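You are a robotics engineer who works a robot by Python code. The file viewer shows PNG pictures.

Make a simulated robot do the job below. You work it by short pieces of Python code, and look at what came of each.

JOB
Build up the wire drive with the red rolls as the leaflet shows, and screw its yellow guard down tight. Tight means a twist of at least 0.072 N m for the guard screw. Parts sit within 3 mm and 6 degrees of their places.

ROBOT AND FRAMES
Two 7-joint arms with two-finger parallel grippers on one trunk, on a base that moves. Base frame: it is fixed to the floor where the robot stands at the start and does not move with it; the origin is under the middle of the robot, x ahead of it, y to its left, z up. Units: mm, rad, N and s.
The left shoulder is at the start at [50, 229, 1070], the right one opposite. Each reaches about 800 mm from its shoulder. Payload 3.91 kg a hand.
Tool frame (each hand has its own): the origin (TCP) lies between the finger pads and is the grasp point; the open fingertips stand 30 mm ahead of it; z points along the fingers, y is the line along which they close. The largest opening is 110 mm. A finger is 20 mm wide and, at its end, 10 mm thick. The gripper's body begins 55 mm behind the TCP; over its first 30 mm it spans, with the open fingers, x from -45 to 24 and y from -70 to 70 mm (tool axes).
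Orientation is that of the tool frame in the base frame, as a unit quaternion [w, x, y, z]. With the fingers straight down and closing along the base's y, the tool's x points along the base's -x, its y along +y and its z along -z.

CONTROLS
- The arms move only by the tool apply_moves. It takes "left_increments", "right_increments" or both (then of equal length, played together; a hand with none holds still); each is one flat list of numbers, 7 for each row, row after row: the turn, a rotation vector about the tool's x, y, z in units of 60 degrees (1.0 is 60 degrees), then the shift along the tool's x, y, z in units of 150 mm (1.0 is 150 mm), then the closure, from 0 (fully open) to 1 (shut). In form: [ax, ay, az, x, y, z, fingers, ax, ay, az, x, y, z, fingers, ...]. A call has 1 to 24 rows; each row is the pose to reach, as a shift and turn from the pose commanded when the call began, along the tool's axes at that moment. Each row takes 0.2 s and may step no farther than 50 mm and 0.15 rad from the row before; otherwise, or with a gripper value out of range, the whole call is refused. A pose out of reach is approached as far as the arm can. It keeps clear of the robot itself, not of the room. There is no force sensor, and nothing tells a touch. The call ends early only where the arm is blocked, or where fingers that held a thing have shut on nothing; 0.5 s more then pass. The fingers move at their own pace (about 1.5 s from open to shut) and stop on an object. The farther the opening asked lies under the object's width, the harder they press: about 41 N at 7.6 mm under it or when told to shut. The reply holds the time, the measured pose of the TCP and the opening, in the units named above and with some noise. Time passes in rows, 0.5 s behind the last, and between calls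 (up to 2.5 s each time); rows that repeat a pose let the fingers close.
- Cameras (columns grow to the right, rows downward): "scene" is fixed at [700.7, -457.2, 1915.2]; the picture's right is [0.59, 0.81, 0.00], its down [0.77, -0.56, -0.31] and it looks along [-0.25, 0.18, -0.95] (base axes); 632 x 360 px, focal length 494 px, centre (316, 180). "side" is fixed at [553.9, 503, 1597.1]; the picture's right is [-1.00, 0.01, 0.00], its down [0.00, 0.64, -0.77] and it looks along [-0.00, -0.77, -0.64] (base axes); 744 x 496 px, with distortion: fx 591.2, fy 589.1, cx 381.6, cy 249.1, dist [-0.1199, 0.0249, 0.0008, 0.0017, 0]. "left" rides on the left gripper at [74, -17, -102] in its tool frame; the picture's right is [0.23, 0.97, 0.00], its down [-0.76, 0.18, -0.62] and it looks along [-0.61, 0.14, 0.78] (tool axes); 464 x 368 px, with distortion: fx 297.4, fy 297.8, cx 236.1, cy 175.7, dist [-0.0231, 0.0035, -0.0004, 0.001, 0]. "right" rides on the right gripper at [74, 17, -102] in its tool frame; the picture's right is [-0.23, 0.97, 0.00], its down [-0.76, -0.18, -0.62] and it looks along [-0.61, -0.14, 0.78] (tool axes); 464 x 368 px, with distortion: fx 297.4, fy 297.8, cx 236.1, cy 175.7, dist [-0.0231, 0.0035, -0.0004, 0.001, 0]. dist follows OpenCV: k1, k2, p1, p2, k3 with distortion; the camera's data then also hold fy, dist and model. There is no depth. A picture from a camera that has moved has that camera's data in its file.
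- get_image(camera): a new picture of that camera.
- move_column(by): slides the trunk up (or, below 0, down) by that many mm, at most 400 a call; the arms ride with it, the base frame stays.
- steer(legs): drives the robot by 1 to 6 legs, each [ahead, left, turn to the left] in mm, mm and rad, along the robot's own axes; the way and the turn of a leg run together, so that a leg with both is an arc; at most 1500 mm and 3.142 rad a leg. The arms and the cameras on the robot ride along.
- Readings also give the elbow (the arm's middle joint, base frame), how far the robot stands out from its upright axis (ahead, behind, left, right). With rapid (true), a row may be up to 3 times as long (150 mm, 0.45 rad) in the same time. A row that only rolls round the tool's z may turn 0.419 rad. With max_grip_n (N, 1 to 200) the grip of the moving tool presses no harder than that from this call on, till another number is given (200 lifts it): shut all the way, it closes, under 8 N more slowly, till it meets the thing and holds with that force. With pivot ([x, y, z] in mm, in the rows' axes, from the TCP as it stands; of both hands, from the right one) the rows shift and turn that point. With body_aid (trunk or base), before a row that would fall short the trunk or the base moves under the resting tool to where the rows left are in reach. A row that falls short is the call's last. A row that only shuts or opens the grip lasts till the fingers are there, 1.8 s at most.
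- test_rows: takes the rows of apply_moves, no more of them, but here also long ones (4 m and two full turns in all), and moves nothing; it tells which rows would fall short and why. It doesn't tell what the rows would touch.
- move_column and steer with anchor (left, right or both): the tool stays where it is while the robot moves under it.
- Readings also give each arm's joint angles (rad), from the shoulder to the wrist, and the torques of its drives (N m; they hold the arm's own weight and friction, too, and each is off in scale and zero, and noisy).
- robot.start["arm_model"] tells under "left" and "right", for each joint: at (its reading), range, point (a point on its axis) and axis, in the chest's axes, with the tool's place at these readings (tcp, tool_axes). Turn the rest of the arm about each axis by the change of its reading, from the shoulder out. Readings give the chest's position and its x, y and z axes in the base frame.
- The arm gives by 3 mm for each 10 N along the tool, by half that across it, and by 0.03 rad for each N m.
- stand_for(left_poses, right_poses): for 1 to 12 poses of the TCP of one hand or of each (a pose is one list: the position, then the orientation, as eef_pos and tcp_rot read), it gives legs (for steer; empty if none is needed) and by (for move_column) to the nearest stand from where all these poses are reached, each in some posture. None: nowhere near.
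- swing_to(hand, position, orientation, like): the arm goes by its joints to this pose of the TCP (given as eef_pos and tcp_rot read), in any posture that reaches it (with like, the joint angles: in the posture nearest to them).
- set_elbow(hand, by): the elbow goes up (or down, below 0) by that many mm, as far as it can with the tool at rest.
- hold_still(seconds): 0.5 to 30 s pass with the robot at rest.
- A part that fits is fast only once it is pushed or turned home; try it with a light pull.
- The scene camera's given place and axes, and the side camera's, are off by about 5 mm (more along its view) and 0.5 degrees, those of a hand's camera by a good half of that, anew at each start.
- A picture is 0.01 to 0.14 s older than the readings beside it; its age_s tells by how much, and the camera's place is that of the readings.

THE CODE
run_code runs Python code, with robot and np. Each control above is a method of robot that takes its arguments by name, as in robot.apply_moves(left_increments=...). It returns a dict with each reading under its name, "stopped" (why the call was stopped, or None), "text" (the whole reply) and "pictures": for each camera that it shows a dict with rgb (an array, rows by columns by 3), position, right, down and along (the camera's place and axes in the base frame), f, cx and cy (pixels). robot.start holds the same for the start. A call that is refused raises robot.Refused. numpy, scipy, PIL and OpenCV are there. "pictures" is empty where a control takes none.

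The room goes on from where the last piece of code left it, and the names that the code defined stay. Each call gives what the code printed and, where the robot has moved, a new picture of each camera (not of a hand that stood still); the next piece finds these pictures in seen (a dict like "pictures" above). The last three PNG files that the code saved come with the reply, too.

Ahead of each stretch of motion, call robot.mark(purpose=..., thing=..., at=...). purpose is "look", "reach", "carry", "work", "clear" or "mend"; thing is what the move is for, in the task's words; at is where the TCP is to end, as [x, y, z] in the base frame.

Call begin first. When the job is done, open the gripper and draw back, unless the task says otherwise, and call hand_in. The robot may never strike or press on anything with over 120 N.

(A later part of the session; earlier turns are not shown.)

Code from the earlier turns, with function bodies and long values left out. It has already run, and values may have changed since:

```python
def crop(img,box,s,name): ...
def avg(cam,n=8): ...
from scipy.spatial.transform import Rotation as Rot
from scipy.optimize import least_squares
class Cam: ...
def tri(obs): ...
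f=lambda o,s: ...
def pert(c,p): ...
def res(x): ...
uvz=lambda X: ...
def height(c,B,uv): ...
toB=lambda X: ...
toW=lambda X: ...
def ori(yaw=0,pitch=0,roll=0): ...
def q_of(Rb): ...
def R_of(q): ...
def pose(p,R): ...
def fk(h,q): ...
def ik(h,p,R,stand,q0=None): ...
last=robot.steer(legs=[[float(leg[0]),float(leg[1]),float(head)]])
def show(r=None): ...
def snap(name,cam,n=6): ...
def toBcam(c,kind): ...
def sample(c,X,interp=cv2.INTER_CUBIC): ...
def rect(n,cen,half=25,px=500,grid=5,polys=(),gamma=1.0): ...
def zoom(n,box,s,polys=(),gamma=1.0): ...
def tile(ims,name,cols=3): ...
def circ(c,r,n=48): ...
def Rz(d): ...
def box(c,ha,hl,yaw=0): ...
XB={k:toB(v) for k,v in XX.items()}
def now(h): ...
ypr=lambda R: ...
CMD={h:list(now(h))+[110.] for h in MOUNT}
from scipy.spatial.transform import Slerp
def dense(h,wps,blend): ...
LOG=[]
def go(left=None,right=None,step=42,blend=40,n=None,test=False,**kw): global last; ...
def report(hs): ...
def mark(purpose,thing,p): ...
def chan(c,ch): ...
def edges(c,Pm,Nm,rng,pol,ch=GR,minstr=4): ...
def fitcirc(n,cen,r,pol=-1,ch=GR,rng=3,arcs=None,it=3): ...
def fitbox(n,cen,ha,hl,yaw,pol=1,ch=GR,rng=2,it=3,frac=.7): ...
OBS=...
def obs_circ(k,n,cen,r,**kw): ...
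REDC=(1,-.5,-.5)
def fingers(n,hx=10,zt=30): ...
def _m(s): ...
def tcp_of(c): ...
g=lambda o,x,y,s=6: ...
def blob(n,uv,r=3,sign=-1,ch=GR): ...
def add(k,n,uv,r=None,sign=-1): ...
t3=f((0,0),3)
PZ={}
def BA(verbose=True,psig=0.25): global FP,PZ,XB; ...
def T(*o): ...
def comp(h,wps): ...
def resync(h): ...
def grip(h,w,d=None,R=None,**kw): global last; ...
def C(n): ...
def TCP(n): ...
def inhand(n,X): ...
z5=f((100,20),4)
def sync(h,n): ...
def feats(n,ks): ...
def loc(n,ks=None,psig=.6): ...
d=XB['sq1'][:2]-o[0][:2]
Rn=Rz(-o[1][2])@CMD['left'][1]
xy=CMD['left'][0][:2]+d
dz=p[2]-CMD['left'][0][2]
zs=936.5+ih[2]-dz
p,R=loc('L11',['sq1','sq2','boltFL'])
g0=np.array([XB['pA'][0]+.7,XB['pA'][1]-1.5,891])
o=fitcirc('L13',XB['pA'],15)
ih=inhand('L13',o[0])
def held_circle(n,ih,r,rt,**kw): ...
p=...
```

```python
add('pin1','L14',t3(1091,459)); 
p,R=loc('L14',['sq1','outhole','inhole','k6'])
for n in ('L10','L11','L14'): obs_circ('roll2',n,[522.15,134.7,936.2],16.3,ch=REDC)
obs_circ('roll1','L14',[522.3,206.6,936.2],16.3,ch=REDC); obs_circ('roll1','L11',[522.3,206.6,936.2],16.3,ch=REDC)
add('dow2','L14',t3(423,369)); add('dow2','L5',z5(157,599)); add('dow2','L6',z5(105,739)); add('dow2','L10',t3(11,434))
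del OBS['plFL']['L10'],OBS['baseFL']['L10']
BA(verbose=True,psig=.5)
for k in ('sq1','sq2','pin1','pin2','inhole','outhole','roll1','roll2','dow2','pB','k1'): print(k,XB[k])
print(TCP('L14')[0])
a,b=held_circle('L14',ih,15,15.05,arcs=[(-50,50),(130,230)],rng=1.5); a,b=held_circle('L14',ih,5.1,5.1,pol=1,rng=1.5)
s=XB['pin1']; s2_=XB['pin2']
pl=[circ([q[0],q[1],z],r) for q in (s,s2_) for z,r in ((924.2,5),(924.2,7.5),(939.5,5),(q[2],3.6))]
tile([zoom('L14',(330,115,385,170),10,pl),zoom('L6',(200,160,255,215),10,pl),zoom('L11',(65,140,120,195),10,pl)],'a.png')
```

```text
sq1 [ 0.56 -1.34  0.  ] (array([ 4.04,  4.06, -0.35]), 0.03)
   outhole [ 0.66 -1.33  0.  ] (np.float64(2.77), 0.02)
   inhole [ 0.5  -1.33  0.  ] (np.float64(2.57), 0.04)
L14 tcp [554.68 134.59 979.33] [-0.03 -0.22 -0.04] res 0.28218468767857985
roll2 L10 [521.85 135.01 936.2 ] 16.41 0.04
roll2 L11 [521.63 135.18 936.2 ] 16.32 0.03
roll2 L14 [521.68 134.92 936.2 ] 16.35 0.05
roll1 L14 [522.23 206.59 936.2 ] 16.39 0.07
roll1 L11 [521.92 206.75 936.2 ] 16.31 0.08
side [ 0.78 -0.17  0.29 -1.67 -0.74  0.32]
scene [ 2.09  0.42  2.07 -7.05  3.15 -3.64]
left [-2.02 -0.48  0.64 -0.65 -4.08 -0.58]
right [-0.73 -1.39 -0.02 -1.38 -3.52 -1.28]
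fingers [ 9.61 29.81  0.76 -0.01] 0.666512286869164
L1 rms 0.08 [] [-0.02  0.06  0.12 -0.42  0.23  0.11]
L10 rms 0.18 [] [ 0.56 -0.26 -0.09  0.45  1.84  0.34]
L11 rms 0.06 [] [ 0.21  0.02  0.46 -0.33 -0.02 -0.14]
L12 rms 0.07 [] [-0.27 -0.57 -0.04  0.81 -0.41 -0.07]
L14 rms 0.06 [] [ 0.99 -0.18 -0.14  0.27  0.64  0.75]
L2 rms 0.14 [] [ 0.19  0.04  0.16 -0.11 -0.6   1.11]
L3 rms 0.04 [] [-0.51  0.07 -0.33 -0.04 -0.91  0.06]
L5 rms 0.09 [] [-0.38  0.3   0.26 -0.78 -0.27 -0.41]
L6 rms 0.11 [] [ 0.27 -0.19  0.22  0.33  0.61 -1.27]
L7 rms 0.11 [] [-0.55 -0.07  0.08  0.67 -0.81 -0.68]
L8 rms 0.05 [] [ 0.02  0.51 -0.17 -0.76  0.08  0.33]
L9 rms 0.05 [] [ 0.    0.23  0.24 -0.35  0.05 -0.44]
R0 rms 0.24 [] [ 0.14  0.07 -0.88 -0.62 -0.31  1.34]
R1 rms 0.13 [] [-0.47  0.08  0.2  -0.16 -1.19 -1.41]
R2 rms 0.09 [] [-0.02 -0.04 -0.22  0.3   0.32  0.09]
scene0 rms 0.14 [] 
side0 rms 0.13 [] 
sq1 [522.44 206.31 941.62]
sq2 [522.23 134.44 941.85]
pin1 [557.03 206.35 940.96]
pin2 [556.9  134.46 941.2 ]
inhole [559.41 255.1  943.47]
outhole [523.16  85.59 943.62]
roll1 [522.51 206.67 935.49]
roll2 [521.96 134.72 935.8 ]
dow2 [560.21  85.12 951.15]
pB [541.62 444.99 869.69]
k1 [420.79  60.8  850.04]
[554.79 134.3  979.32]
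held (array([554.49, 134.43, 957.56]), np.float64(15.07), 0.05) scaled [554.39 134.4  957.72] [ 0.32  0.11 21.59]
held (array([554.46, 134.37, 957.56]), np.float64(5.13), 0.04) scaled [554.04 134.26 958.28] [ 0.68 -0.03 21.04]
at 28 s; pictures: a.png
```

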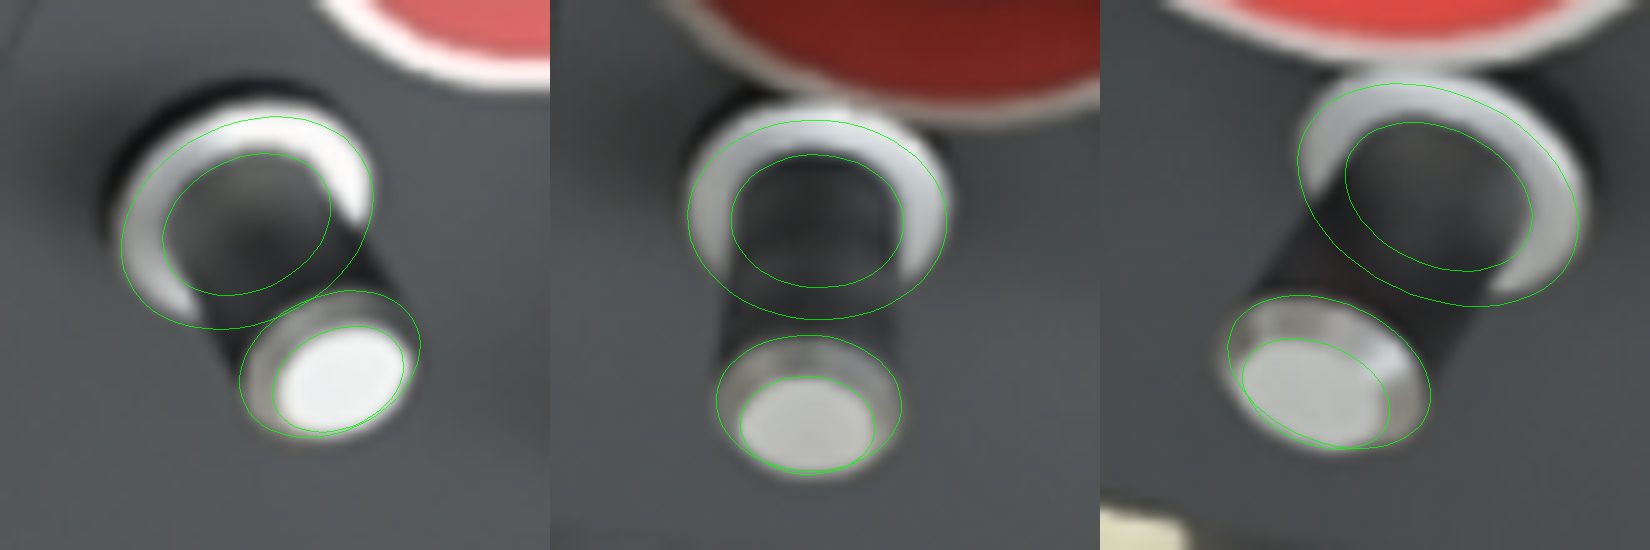

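```python
def rows(h,ds,R=None,w=None,**kw):
    "explicit rows: ds are bench-frame shifts from the commanded pose"
    global last
    w=CMD[h][2] if w is None else w; R0_=CMD[h][1]; a=[0.]*3 if R is None else list(Rot.from_matrix(R0_.T@R).as_rotvec()/np.radians(60)); out=[]
    for d in ds: out+=a+list(R0_.T@np.array(d,float)/150)+[np.clip(1-w/110,0,1)]
    last=robot.apply_moves(**{h+'_increments':[float(x) for x in out]},**kw)
    CMD[h]=[CMD[h][0]+ds[-1],R0_ if R is None else R,w]; report([h])
sync('left','L14')
mark('carry','pressure roll',[557,134.4,957])
rows('left',[[2.5,0,z] for z in (-1,-3,-7,-14,-21,-25)])
snap('L15','left'); p,R=loc('L15',['sq1','outhole','k6'])
a,b=held_circle('L15',ih,15,15.05,arcs=[(-50,50),(130,230)],rng=1.5)
zoom('L15',(100,20,400,220),4,gamma=.8).save('a.png')
```

```text
left cmd [557.29 134.3  954.32] read [560.88 133.03 967.1 ] cam [559.84 133.78 966.4 ] ypr [ 0.02  0.25 -0.4 ] w 28.6 t 29.0
   q [ 1.82  0.04 -1.62  1.34 -1.32  1.58 -1.86] tq [ 4.52 -0.87 -0.19  0.29  0.11 -0.48  0.02]
   sq1 [-0.43 -1.42  0.  ] (array([ 3.98,  4.02, -0.47]), 0.03)
   outhole [-0.42 -0.49  0.  ] (np.float64(2.76), 0.02)
L15 tcp [559.99 134.45 967.26] [ 0.01  0.24 -0.35] res 0.11611298620545085
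held (array([559.5 , 133.93, 945.51]), np.float64(13.43), 0.4) scaled [568.36 136.12 930.7 ] [-8.21  1.89 36.59]
at 29 s; pictures: scene, left, side, a.png
```

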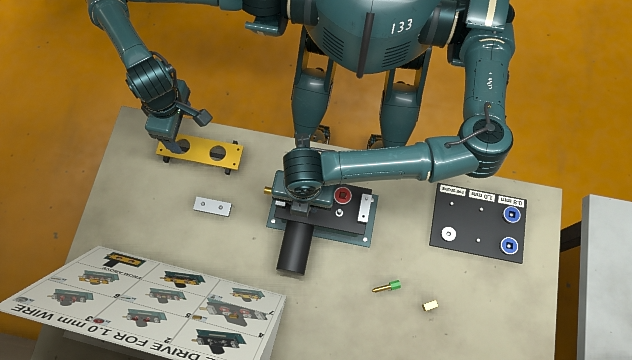

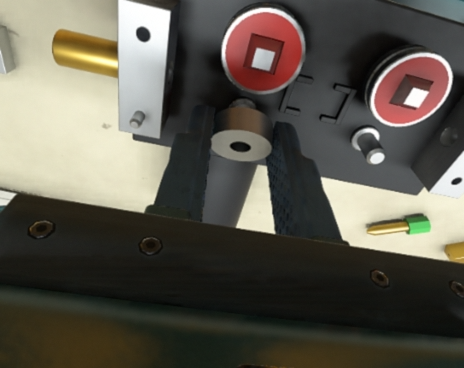

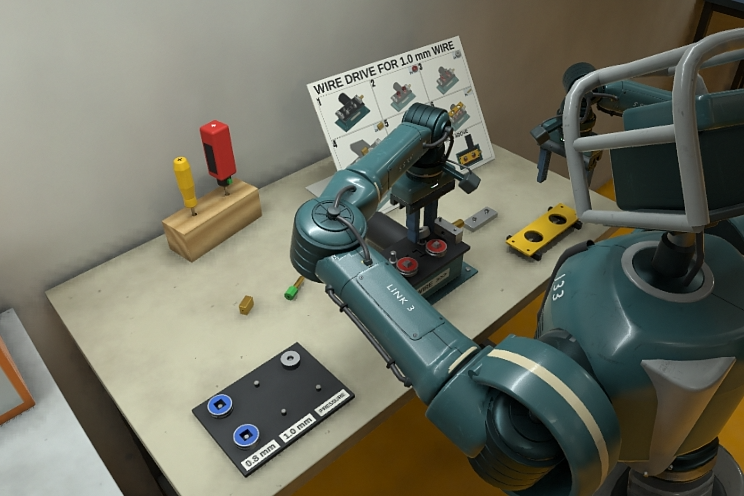

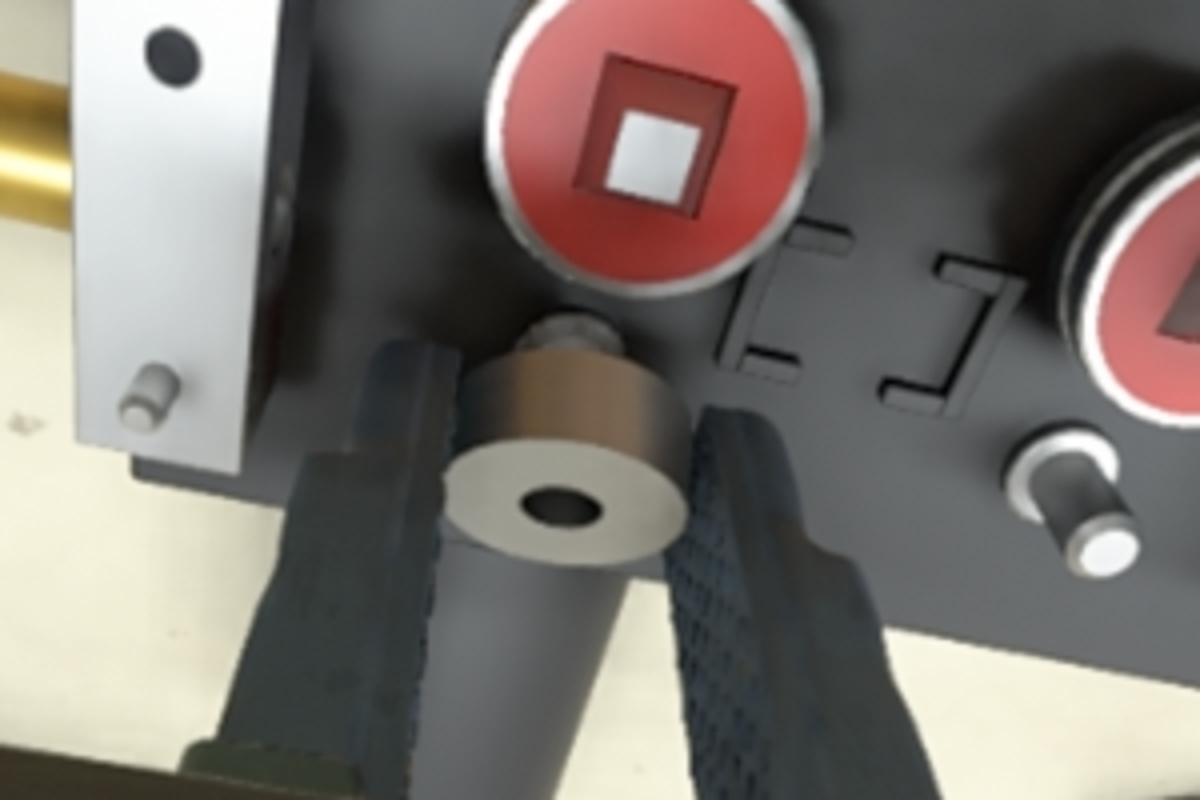

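```python
def fit_tilt(n,c0,tilt,r=15.05,rh=5.1):
    "top face of a held roll; c0 centre in tool axes, tilt about tool y (deg)"
    c=C(n); p,R=TCP(n); x=np.r_[c0,tilt]
    a=np.radians(np.r_[np.arange(-70,70,4),np.arange(110,250,4)]); ah=np.radians(np.arange(0,360,10))
    def frame(x): return p+R@x[:3],R@Rot.from_euler('y',x[3],degrees=True).as_matrix()
    for rng in (3,2,1.2,1):
        o,M=frame(x); uv=[];rr=[]
        for ang,rad,pol in ((a,r,-1),(ah,rh,1)):
            N=np.stack([np.cos(ang),np.sin(ang),0*ang],1)@M.T; off,ok=edges(c,o+rad*N,N,rng,pol); uv.append(c.proj(o+(rad+off)[:,None]*N)[ok]); rr+=[rad]*ok.sum()
        d=c.ray(np.concatenate(uv)); rr=np.array(rr)
        def res(x):
            o,M=frame(x); t=((o-c.pos)@M[:,2])/(d@M[:,2]); return np.linalg.norm(c.pos+d*t[:,None]-o,axis=1)-rr
        so=least_squares(res,x,loss='cauchy',f_scale=.3); x=so.x
    o,M=frame(x); print('top',o,'centre',o+6*M[:,2],'bottom',o+12*M[:,2],'in hand',x,'res',np.median(np.abs(so.fun))); return x,o,M
x,o,M=fit_tilt('L15',[-2.5,0,19],25)
t=np.linspace(0,2*np.pi,49); N=np.stack([np.cos(t),np.sin(t),0*t],1)@M.T
pl=[o+15*N,o+5.1*N,o+15*N+12*M[:,2]]+[circ([XB['pin2'][0],XB['pin2'][1],z],r) for z,r in ((924,5),(924,7.5),(941.2,3.6))]
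zoom('L15',(195,85,285,175),9,pl).save('a.png')
print([ (toB(l[4]['chest position']).round(1).tolist()) for l in LOG])
```

```text
top [562.47 134.37 948.12] centre [559.62 134.33 942.84] bottom [556.77 134.3  937.56] in hand [-2.4   0.03 19.15 28.59] res 0.07773024136973028
[[108.3, 191.6, 1070.1], [108.3, 191.6, 1070.1], [108.3, 191.6, 1070.1], [108.3, 191.6, 1070.1], [109.9, 192.3, 1068.4], [109.2, 192.2, 1070.0], [109.2, 192.3, 1070.1], [109.7, 192.4, 1069.7], [109.7, 192.4, 1070.5], [109.7, 192.4, 1070.5], [109.2, 192.3, 1070.7], [108.7, 192.4, 1070.9], [109.0, 192.2, 1070.5], [109.0, 192.3, 1070.7], [109.0, 192.3, 1070.7], [108.3, 191.7, 1070.1], [108.1, 191.9, 1070.8]]
at 29 s; pictures: a.png
```

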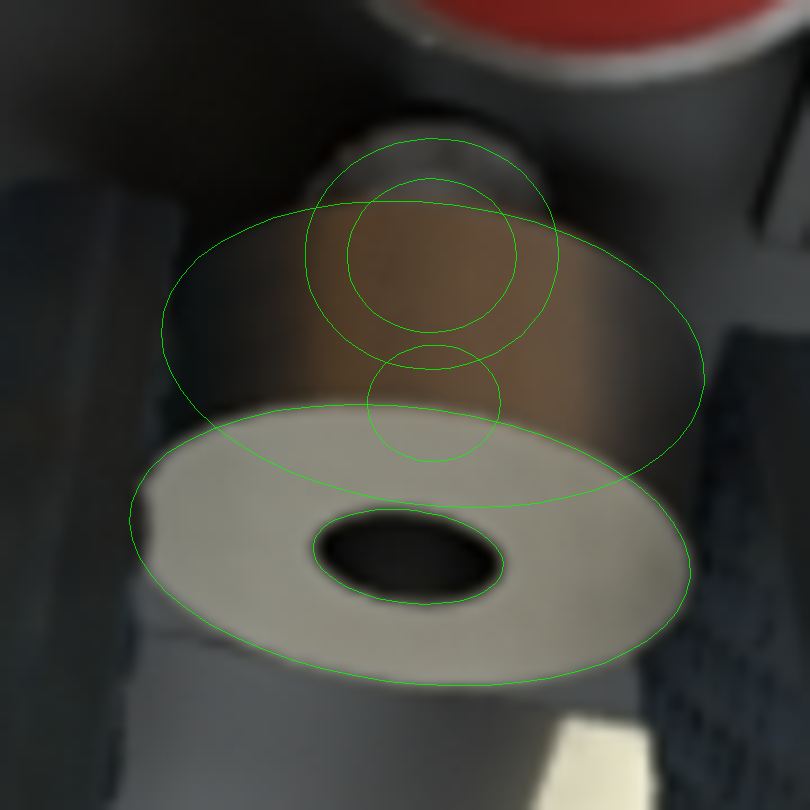

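```python
mark('mend','pressure roll',[557,134.4,968])
rows('left',[[0,0,7],[0,0,13.2]])
snap('L16','left'); p,R=loc('L16',['sq1','outhole','k6']); x,o,M=fit_tilt('L16',x[:3],x[3]-3)
```

```text
left cmd [557.29 134.3  967.52] read [560.88 134.95 967.6 ] cam [560.42 134.15 968.11] ypr [-0.01 -0.11 -0.15] w 28.6 t 29.6
   q [ 1.82  0.04 -1.62  1.34 -1.31  1.59 -1.86] tq [14.14  1.67  6.96 -1.59  0.16  0.3  -0.08]
   sq1 [0.41 0.35 0.  ] (array([ 4.04,  4.07, -0.45]), 0.03)
   outhole [ 0.51 -0.54  0.  ] (np.float64(2.8), 0.02)
L16 tcp [560.19 134.43 967.33] [-0.04 -0.1  -0.18] res 0.16143760689487863
top [562.61 134.41 948.26] centre [559.7  134.4  943.01] bottom [556.79 134.39 937.77] in hand [-2.45  0.04 19.07 28.94] res 0.074098982863541
at 30 s; pictures: scene, side
```

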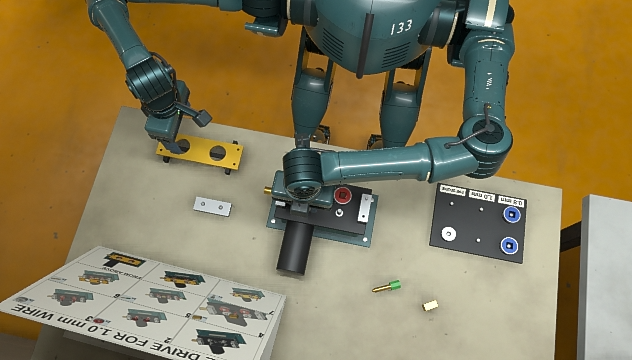

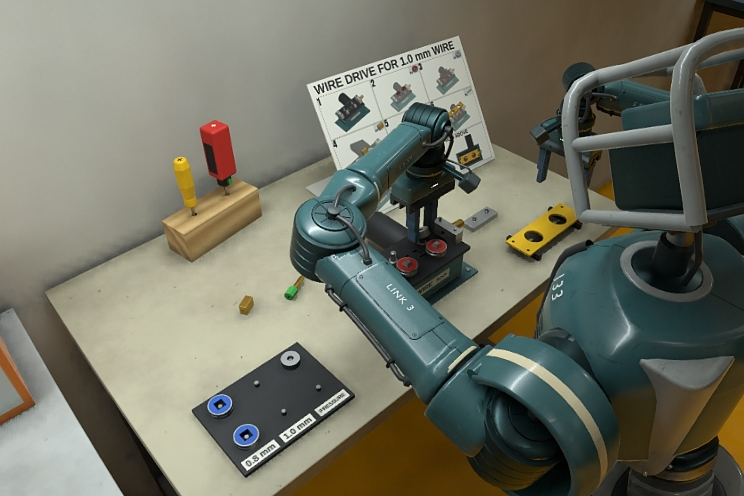

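```python
def settle(h,t=.5):
    global last
    last=robot.hold_still(seconds=t); report([h])
rows('left',[[-.3,0,.1],[-1,0,.6],[-2,0,1.2],[-2.9,0,1.5]],max_grip_n=8)
settle('left')
snap('L17','left'); p,R=loc('L17',['sq1','outhole','k6'])
for t0 in (0,12,24): x,o,M=fit_tilt('L17',[.5-6*np.sin(np.radians(t0)),0,18.6],t0)
zoom('L17',(160,50,330,200),5,gamma=.8).save('a.png')
```

```text
left cmd [554.39 134.3  969.02] read [559.31 135.31 969.6 ] cam [557.77 135.44 968.59] ypr [ 0.36  0.31 -0.03] w 29.6 t 31.1
   q [ 1.83  0.04 -1.62  1.35 -1.32  1.59 -1.84] tq [14.84  0.38  7.62 -0.7   1.08  0.75 -0.03]
left cmd [554.39 134.3  969.02] read [559.1  135.37 969.7 ] cam [557.55 135.42 968.63] ypr [ 0.34  0.26 -0.03] w 29.5 t 31.6
   q [ 1.83  0.04 -1.62  1.35 -1.32  1.59 -1.84] tq [14.76  0.66  7.47 -0.86  0.95  0.71 -0.05]
   sq1 [-0.85  0.31  0.  ] (array([4.02, 4.04, 0.5 ]), 0.03)
   outhole [-0.79  0.78  0.  ] (np.float64(2.78), 0.02)
L17 tcp [558.18 134.77 969.14] [ 0.3   0.31 -0.06] res 0.053591835835220536
top [560.7  134.79 950.33] centre [558.61 134.77 944.71] bottom [556.53 134.76 939.08] in hand [-2.42  0.03 18.82 20.64] res 0.060628056618850845
top [560.7  134.79 950.33] centre [558.61 134.77 944.71] bottom [556.53 134.76 939.08] in hand [-2.42  0.03 18.82 20.64] res 0.06073232648819715
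top [560.7  134.79 950.33] centre [558.61 134.77 944.71] bottom [556.53 134.76 939.08] in hand [-2.42  0.03 18.82 20.64] res 0.06073254056834898
at 32 s; pictures: scene, side, a.png
```

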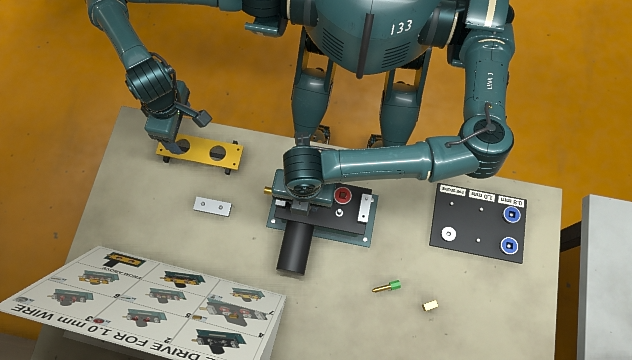

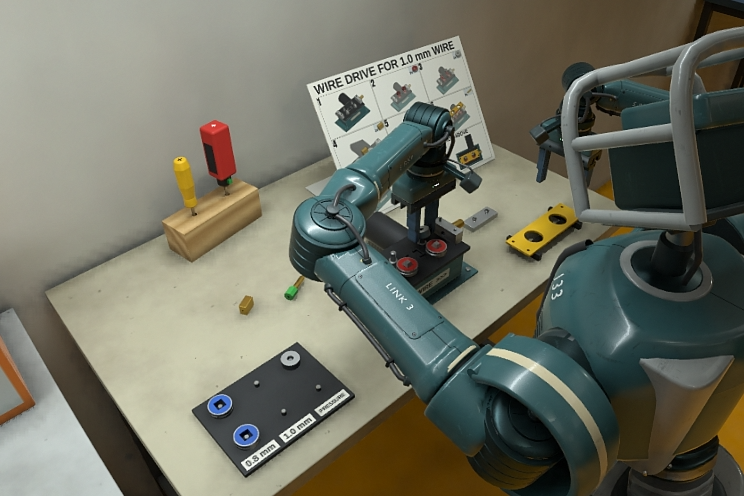

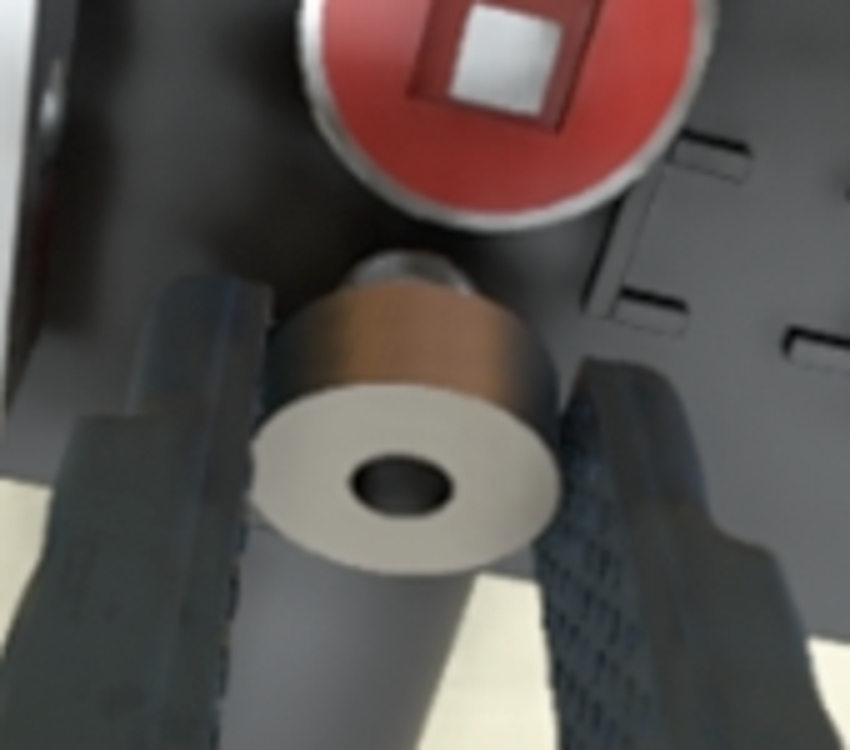

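```python
rows('left',[[-1,-.1,0],[-2.5,-.2,0],[-4,-.3,0]])
settle('left')
snap('L18','left'); p,R=loc('L18',['sq1','outhole','k6'])
for t0 in (0,12): x,o,M=fit_tilt('L18',[-2.4,0,18.6],t0)
zoom('L18',(160,50,330,200),5,gamma=.8).save('a.png')
```

```text
left cmd [550.39 134.   969.02] read [556.29 134.71 970.  ] cam [554.79 134.54 969.35] ypr [0.25 0.19 0.  ] w 29.6 t 32.5
   q [ 1.83  0.04 -1.62  1.36 -1.32  1.59 -1.83] tq [14.42  0.7   7.96 -0.49  1.02  0.63 -0.04]
left cmd [550.39 134.   969.02] read [555.87 134.69 970.1 ] cam [554.47 134.58 969.37] ypr [0.22 0.13 0.01] w 29.5 t 33.0
   q [ 1.83  0.04 -1.62  1.36 -1.32  1.59 -1.83] tq [14.69  0.69  7.65 -0.83  0.9   0.56 -0.05]
   sq1 [-0.72 -0.07  0.  ] (array([4.06, 4.05, 0.37]), 0.03)
   outhole [-0.81 -0.08  0.  ] (np.float64(2.78), 0.02)
L18 tcp [555.18 134.69 969.5 ] [ 0.25  0.22 -0.03] res 0.10221082277200823
top [558.05 134.7  950.62] centre [557.12 134.69 944.69] bottom [556.18 134.68 938.77] in hand [-2.8   0.01 18.89  9.18] res 0.04245551915436874
top [558.05 134.7  950.62] centre [557.12 134.69 944.69] bottom [556.18 134.68 938.77] in hand [-2.8   0.01 18.89  9.18] res 0.04245558432194585
at 33 s; pictures: scene, side, a.png
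```

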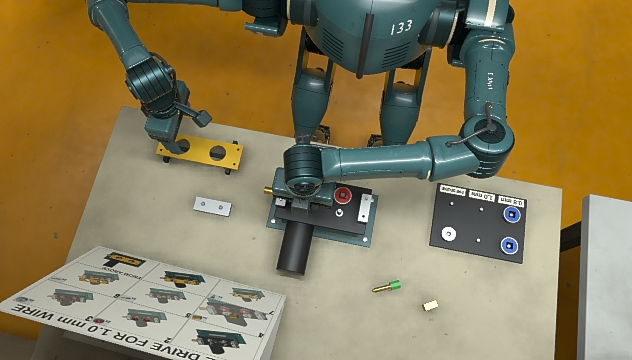

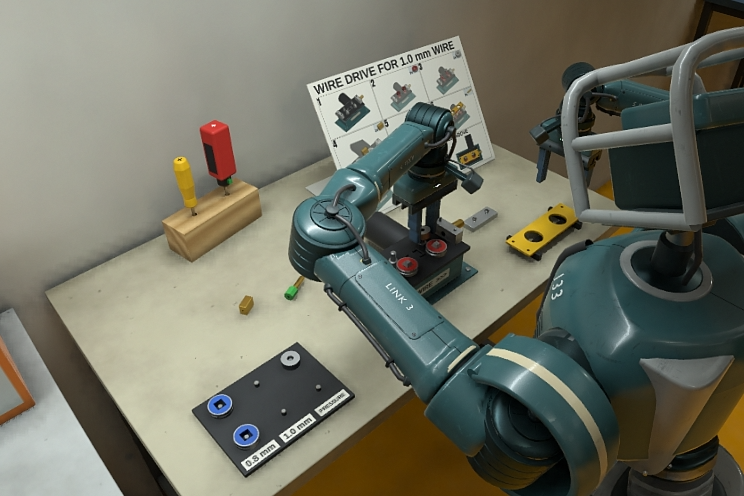

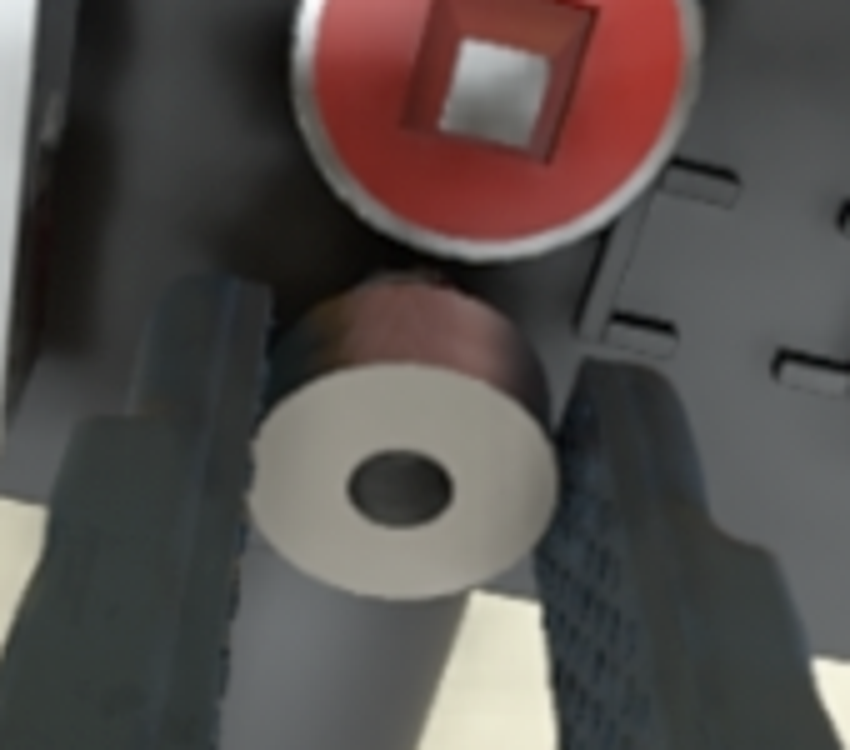

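```python
rows('left',[[-1,0,0],[-1.7,0,-.3],[-1.5,0,-2],[-.9,0,-5],[-.7,0,-9],[-.6,0,-13],[-.6,0,-15]])
settle('left')
snap('L19','left'); p,R=loc('L19',['sq1','outhole','k6'])
x,o,M=fit_tilt('L19',[-2.6,0,18.6],0)
zoom('L19',(160,50,330,200),5,gamma=.8).save('a.png')
```

```text
left cmd [549.79 134.   954.02] read [553.21 133.88 954.  ] cam [553.53 134.61 955.04] ypr [ 0.13 -0.22  0.06] w 29.2 t 34.7
   q [ 1.8   0.04 -1.63  1.38 -1.33  1.57 -1.83] tq [14.38  1.72  6.85 -1.96 -0.26 -0.06 -0.01]
left cmd [549.79 134.   954.02] read [553.21 133.88 954.  ] cam [553.53 134.73 955.  ] ypr [ 0.14 -0.17  0.08] w 29.2 t 35.2
   q [ 1.8   0.04 -1.63  1.38 -1.33  1.57 -1.83] tq [14.53  2.21  6.7  -2.22 -0.33  0.09 -0.06]
   sq1 [0.96 0.44 0.  ] (array([ 4.02,  4.06, -0.27]), 0.02)
   outhole [0.98 0.22 0.  ] (np.float64(2.76), 0.02)
L19 tcp [552.64 134.47 954.88] [ 0.13 -0.16  0.02] res 0.1524992326891095
top [557.1  134.61 935.32] centre [557.13 134.61 929.32] bottom [557.15 134.61 923.32] in hand [-4.51  0.12 19.55 -0.41] res 0.06068800179823519
at 35 s; pictures: scene, left, side, a.png
```

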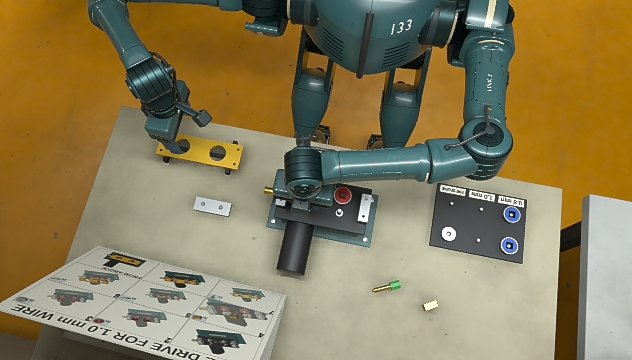

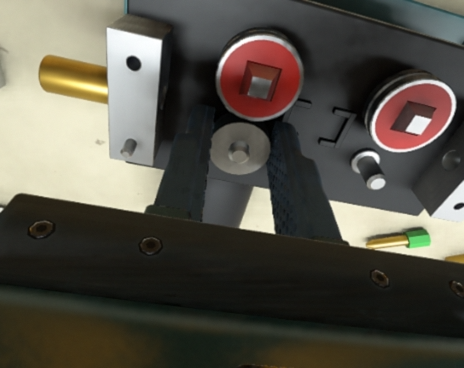

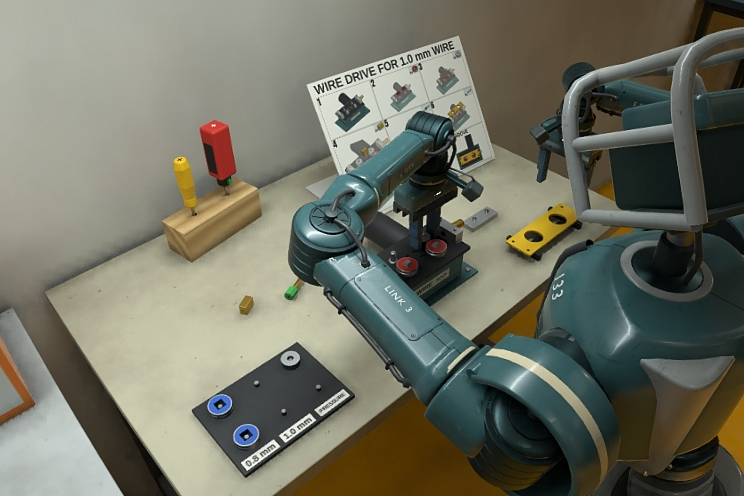

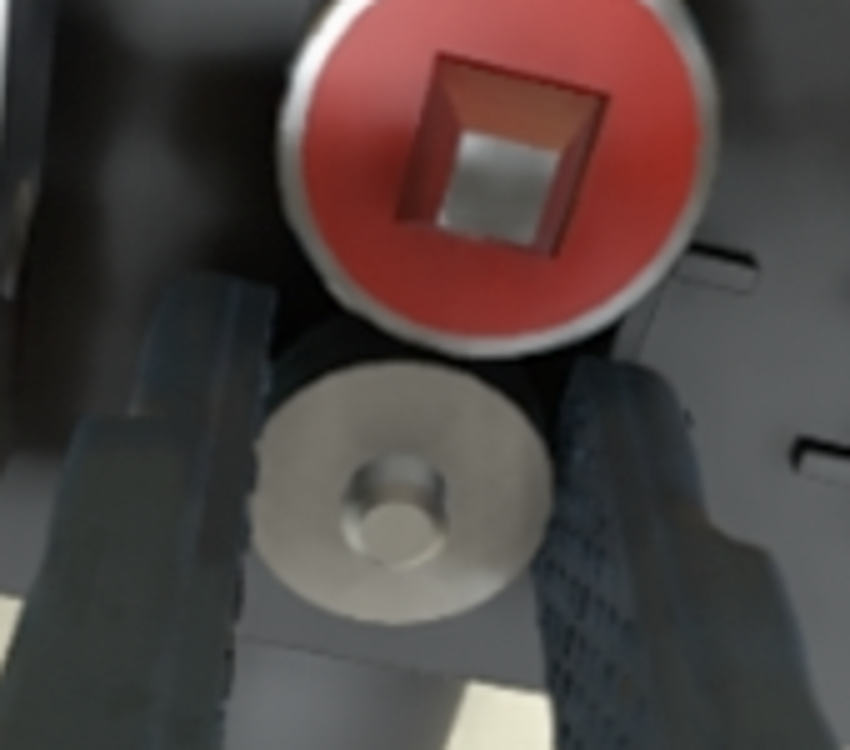

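```python
def go(left=None,right=None,step=44,blend=40,n=None,test=False,wait=True,**kw):
    global last
    D={h:dense(h,w,blend) for h,w in (('left',left),('right',right)) if w}
    Lm=max(d[0][-1] for d in D.values())
    if Lm<=step*.4 and n is None: wt=np.ones(1)
    else: wt=np.r_[.5,np.ones(max(0,int(np.ceil(Lm/step-1.35))) if n is None else n),.6,.25]
    fr=np.cumsum(wt)/wt.sum(); args={}
    for h,(s,Pp,Rr,Ww,end) in D.items():
        p0,R0_,_=CMD[h]; rw=[]; sl=Slerp(s,Rr)
        for x in np.clip(fr*s[-1],0,s[-1]):
            p=np.array([np.interp(x,s,Pp[:,k]) for k in range(3)]); R=sl(x).as_matrix(); w=np.interp(x,s,Ww)
            rw+=list(Rot.from_matrix(R0_.T@R).as_rotvec()/np.radians(60))+list(R0_.T@(p-p0)/150)+[float(np.clip(1-w/110,0,1))]
        args[h+'_increments']=[float(x) for x in rw]
    if test: print(len(fr),robot.test_rows(**args)['text']); return
    last=robot.apply_moves(**args,**kw)
    for h in D: CMD[h]=[D[h][4][0].copy(),D[h][4][1].copy(),D[h][4][2]]
    if last['stopped']: print('STOPPED',last['text'])
    elif wait: last=robot.hold_still(seconds=.5)
    report(D)
sync('left','L19')
mark('clear','pressure roll',[553,134,995])
grip('left',40,max_grip_n=200)
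p=CMD['left'][0]; g0=np.array([XB['pB'][0],XB['pB'][1],890.3])
mark('reach','pressure roll',g0)
go([([p[0],p[1],1000],None,40),([544,370,998],ori(0),40),(g0+[0,0,55],ori(0),40),(g0,None,40)],blend=22)
snap('L20','left'); a,b=held_circle('L20',inhand('L20',XB['pB']),15,15.05)
```

```text
left cmd [552.64 134.47 954.88] read [553.55 134.25 953.9 ] cam [553.81 135.07 955.01] ypr [ 0.16 -0.17  0.09] w 40.0 t 35.7
   q [ 1.8   0.05 -1.63  1.38 -1.33  1.57 -1.83] tq [14.41  1.62  7.13 -1.87  0.08 -0.14 -0.09]
left cmd [541.62 444.99 890.3 ] read [542.74 444.98 890.8 ] cam [540.52 445.96 891.52] ypr [ 0.13 -0.13 -0.06] w 40.0 t 39.2
   q [ 1.71  0.98 -1.71  1.9  -1.5   1.52 -2.23] tq [12.04 -1.29  7.52 -0.9   0.08 -0.11 -0.06]
held (array([540.97, 445.51, 869.69]), np.float64(15.1), 0.03) scaled [540.73 445.45 870.1 ] [-0.25 -0.49 21.42]
at 39 s; pictures: scene, left, side
```

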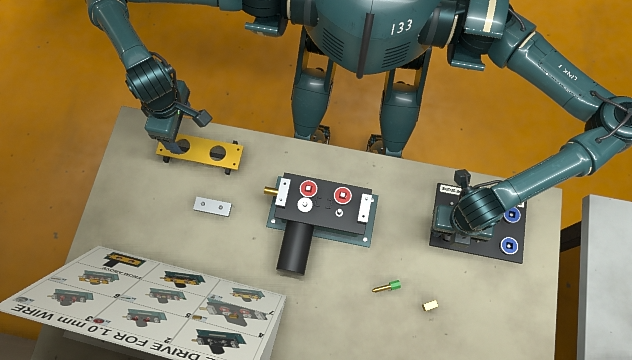

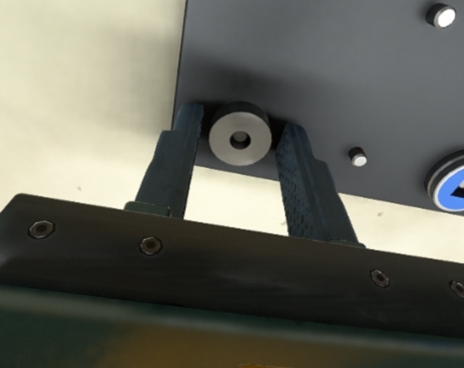

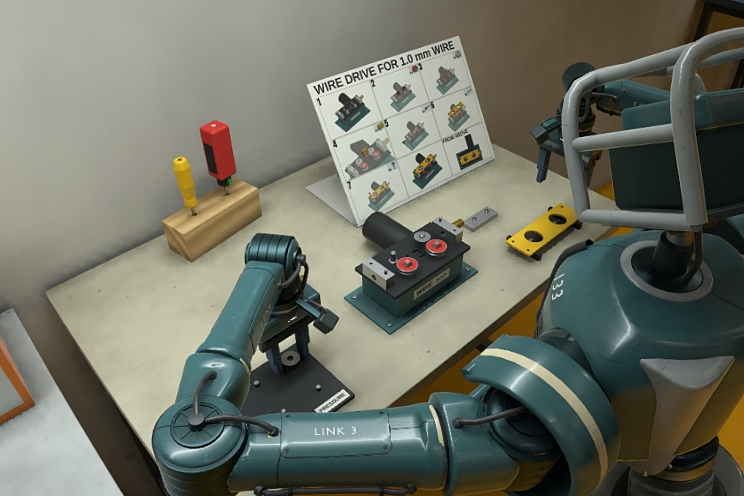

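```python
grip('left',22,d=[.2,-.4,-1.7])
snap('L21','left'); x,o,M=fit_tilt('L21',[0,0,19.7],0); ih=x[:3]
if 26<last['left_width']<32:
    p=CMD['left'][0]; tg=np.array([556.8+ih[0],206.3-ih[1],975.5])
    mark('carry','pressure roll',tg)
    go([(p+[0,0,45],None,None),([548,380,997],None,None),(tg+[0,0,25],None,None),(tg,None,None)],blend=25)
    snap('L22','left'); p,R=loc('L22',['sq1','sq2','boltFL']); x,o,M=fit_tilt('L22',ih,0); print(XB['pin1'])
```

```text
left cmd [541.82 444.59 888.6 ] read [542.12 444.32 890.  ] cam [540.21 444.09 890.62] ypr [ 0.13 -0.06 -0.02] w 29.1 t 39.8
   q [ 1.71  0.97 -1.71  1.9  -1.5   1.52 -2.23] tq [11.75 -1.41  7.38 -0.62  0.16 -0.07 -0.04]
top [540.18 444.13 870.99] centre [540.17 444.13 864.99] bottom [540.16 444.12 858.99] in hand [ 0.02  0.04 19.62  0.04] res 0.04847454159842668
left cmd [556.82 206.26 975.5 ] read [555.65 205.87 977.3 ] cam [556.31 206.23 977.76] ypr [ 0.13 -0.04  0.02] w 28.8 t 42.7
   q [ 1.84  0.26 -1.61  1.54 -1.31  1.61 -1.87] tq [15.17  0.59  7.76 -1.88  0.06 -0.1  -0.06]
   sq1 [0.45 0.67 0.  ] (array([4.01, 4.  , 0.69]), 0.03)
   sq2 [0.44 0.15 0.  ] (array([ 4.05,  4.01, -0.03]), 0.03)
L22 tcp [556.49 205.57 976.32] [-0.28  0.38 -0.32] res 1.5322927122707293
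top [556.34 205.38 957.95] centre [556.69 205.35 951.96] bottom [557.03 205.31 945.97] in hand [ 0.28 -0.09 18.37 -2.95] res 0.13650198036601457
[557.03 206.35 940.96]
at 43 s; pictures: scene, left, side
```

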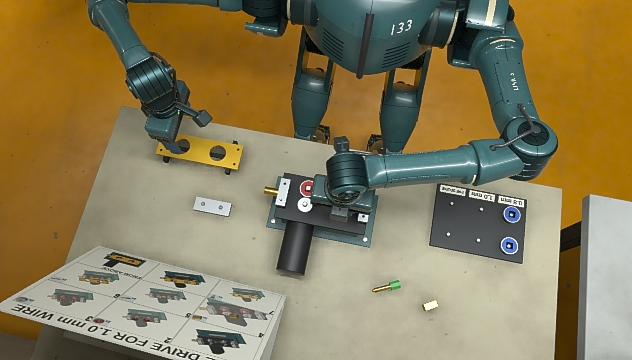

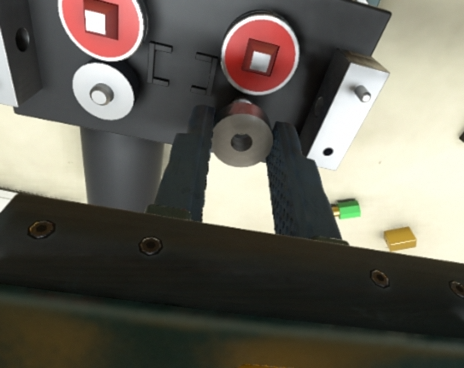

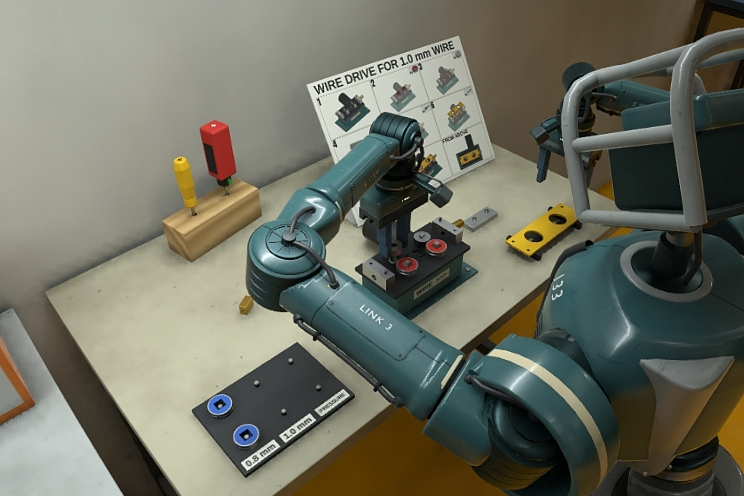

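```python
del OBS['boltFL']['L22']; PZ.pop('L22')
obs_circ('roll1','L22',XB['roll1'],16.3,ch=REDC)
p,R=loc('L22',['sq1','sq2','inhole']); print('roll',p+R@ih,fitcirc('L22',p+R@ih,5.1,pol=1,rng=1.2),fitcirc('L22',p+R@ih,15,pol=0,rng=1.2,arcs=[(-50,50),(130,230)]))
print(fitcirc('L22',[556.9,134.5,935.5],15,rng=1.5))
s=XB['pin1']; pl=[circ([s[0],s[1],z],r) for z,r in ((923.6,5),(923.6,8))]+[circ(p+R@ih,15),circ(p+R@ih,5.1)]
zoom('L22',(195,85,285,175),9,pl,.7).save('a.png')
```

```text
roll1 L22 [522.88 207.17 935.49] 16.53 0.04
   sq1 [0.45 0.67 0.  ] (array([4.01, 4.  , 0.69]), 0.03)
   sq2 [0.44 0.15 0.  ] (array([ 4.05,  4.01, -0.03]), 0.03)
   inhole [0.79 1.13 0.  ] (np.float64(2.61), 0.04)
L22 tcp [556.17 205.77 976.82] [ 0.11 -0.08 -0.04] res 0.20044608367589944
roll [556.13 205.8  957.2 ] (array([556.25, 205.82, 957.2 ]), np.float64(5.12), 0.05) (array([556.07, 205.83, 957.2 ]), np.float64(14.93), 0.04)
(array([556.96, 134.36, 935.5 ]), np.float64(15.13), 0.04)
at 43 s; pictures: a.png
```

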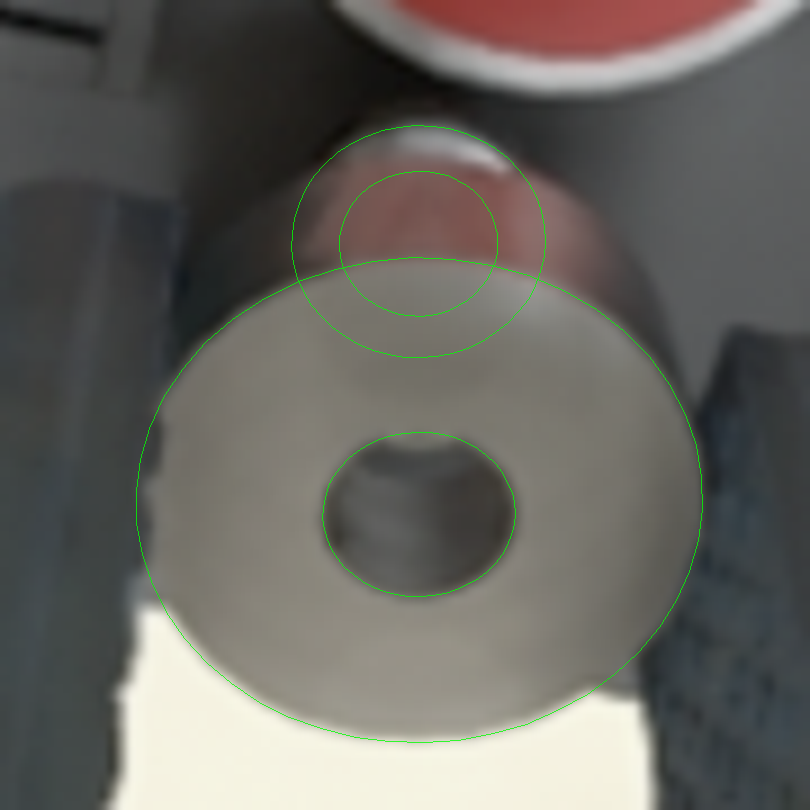

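```python
sync('left','L22')
mark('carry','pressure roll',[557,206.4,955])
rows('left',[[.8,.6,z] for z in (-1,-3,-5.5,-9)])
snap('L23','left'); x,o,M=fit_tilt('L23',ih,0); z=now('left')[0][2]
if abs(x[3])<6 and z<970.5:
    rows('left',[[0,0,z] for z in (-5,-11,-14.5)])
    snap('L24','left'); p,R=loc('L24',['sq1','sq2']); x,o,M=fit_tilt('L24',ih,0)
    zoom('L24',(0,0,464,260),3,gamma=.8).save('a.png')
```

```text
left cmd [556.97 206.37 967.82] read [557.9  208.14 967.2 ] cam [555.5  205.95 967.15] ypr [ 0.1 -0.1 -0.1] w 28.8 t 43.8
   q [ 1.83  0.27 -1.62  1.55 -1.32  1.59 -1.87] tq [13.98  1.64  6.93 -1.8  -0.12  0.21 -0.06]
top [555.8  206.03 947.1 ] centre [555.87 206.02 941.1 ] bottom [555.93 206.01 935.1 ] in hand [-0.33  0.12 20.05 -0.74] res 0.05750337724116683
left cmd [556.97 206.37 953.32] read [557.19 206.49 954.8 ] cam [557.48 206.3  954.43] ypr [ 0.07 -0.02 -0.16] w 28.8 t 44.7
   q [ 1.81  0.27 -1.64  1.56 -1.34  1.57 -1.87] tq [11.42 -0.04  4.94 -2.12 -0.4  -0.29 -0.08]
   sq1 [ 0.15 -0.21  0.  ] (array([ 3.97,  3.94, -0.04]), 0.03)
   sq2 [0.17 0.34 0.  ] (array([3.96, 3.94, 0.01]), 0.04)
L24 tcp [557.08 206.33 955.17] [ 0.06 -0.02 -0.17] res 0.1165874153584241
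top [557.01 206.32 935.63] centre [557.   206.3  929.63] bottom [557.   206.28 923.63] in hand [ 0.06  0.04 19.53  0.06] res 0.046324303260644406
at 45 s; pictures: scene, left, side, a.png
```

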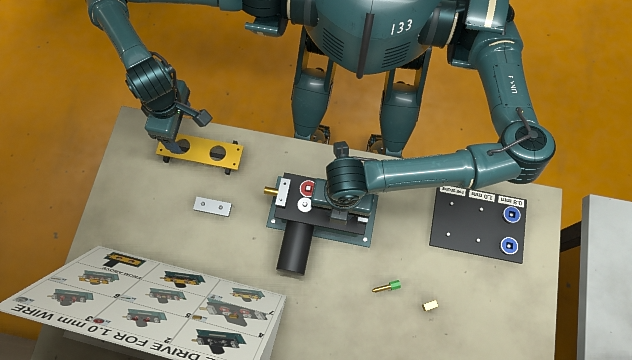

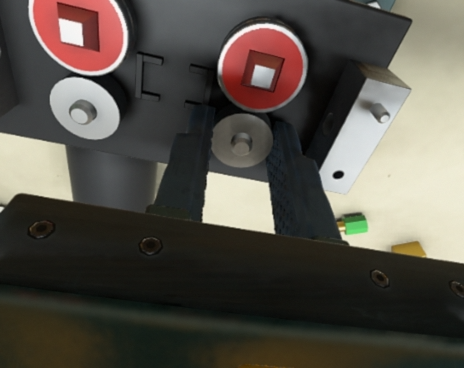

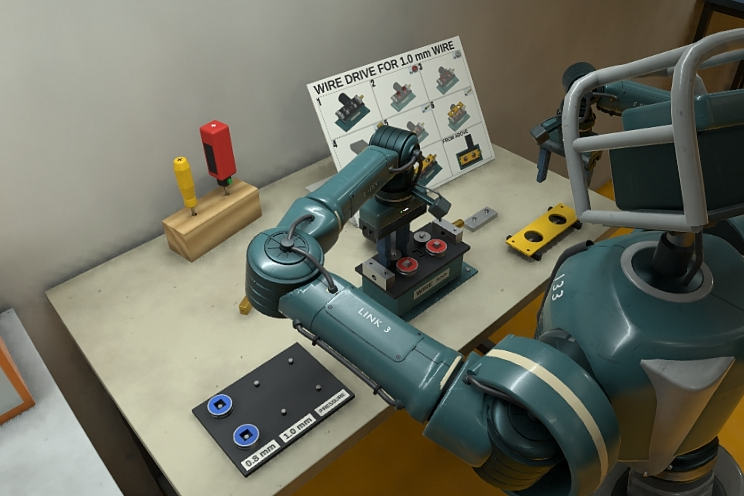

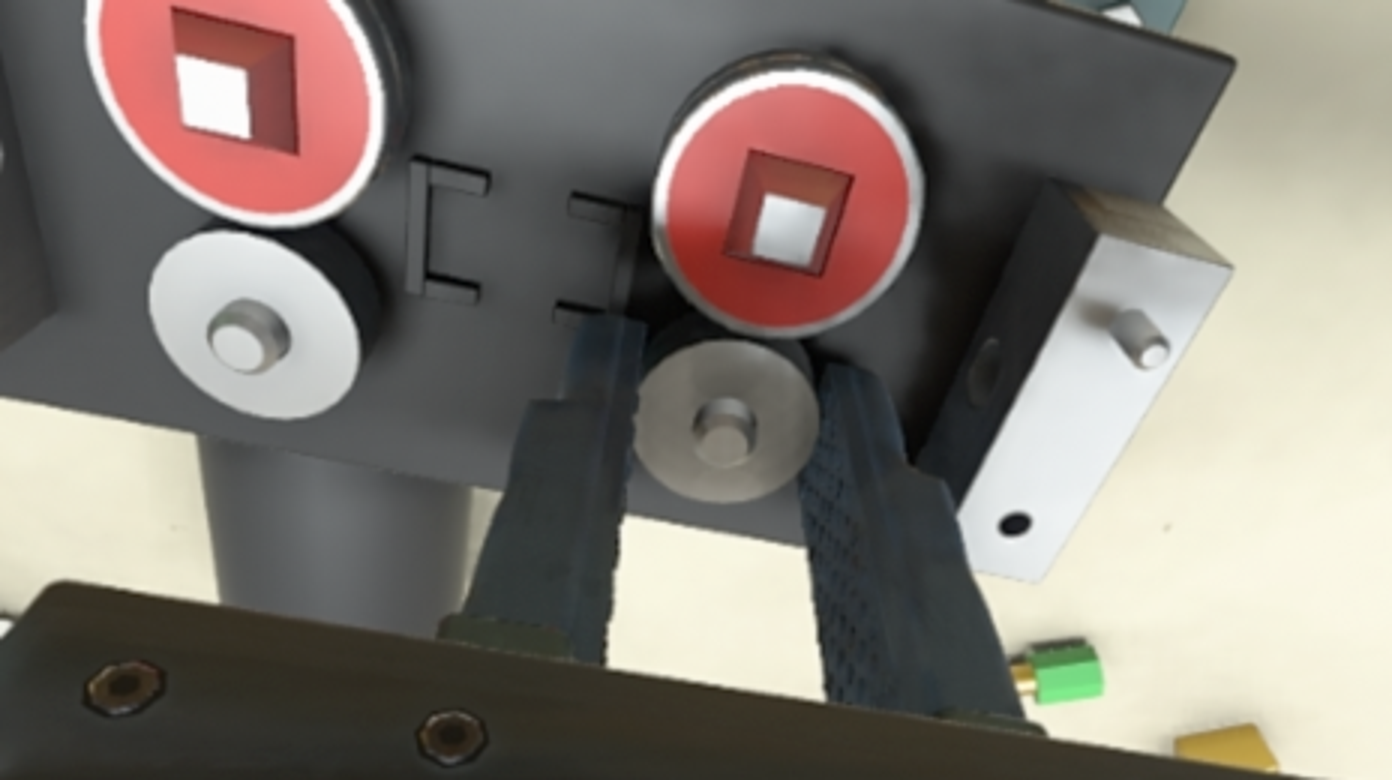

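```python
feats('L24',['inhole']); add('dow1','L24',t3(1155,357)); add('dow1','L10',t3(993,459)); add('k2','L24',t3(1167,527),3); add('pin2','L24',t3(236,349))
BA(verbose=False,psig=.55)
for k in ('sq1','sq2','pin1','pin2','inhole','outhole','roll1','roll2','dow1','dow2','k1'): print(k,XB[k])
nc=[541,170.4,923.5]
tile([rect(n,nc,half=22,px=500,gamma=.5) for n in ('L24','L15','L22')],'a.png')
tile([rect(n,[696.5,425.5,870],half=25,px=400) for n in ('L1','L22','side0','scene0')],'b.png',4)
tile([rect(n,[677,333,859],half=45,px=500,grid=10) for n in ('L14','L19','scene0')],'c.png')
```

```text
inhole [-0.07 -0.06  0.  ] (np.float64(2.58), 0.04)
side [ 0.9   0.03  0.19 -1.47 -0.85  0.53]
scene [ 2.08  0.21  2.09 -7.27  3.18 -3.54]
left [-2.07 -0.49  0.62 -0.71 -3.78 -0.66]
right [-0.75 -1.36  0.01 -1.16 -3.37 -1.27]
fingers [ 9.61 29.82  0.76 -0.01] 0.6755031308255468
sq1 [522.44 206.36 941.57]
sq2 [522.35 134.45 941.61]
pin1 [557.   206.36 940.96]
pin2 [556.62 134.39 941.57]
inhole [559.38 255.2  943.43]
outhole [523.16  85.57 943.65]
roll1 [522.43 206.62 935.57]
roll2 [521.99 134.73 935.69]
dow1 [523.92 256.11 951.27]
dow2 [560.17  85.13 951.2 ]
k1 [420.79  60.79 849.97]
at 45 s; pictures: a.png, b.png, c.png
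```

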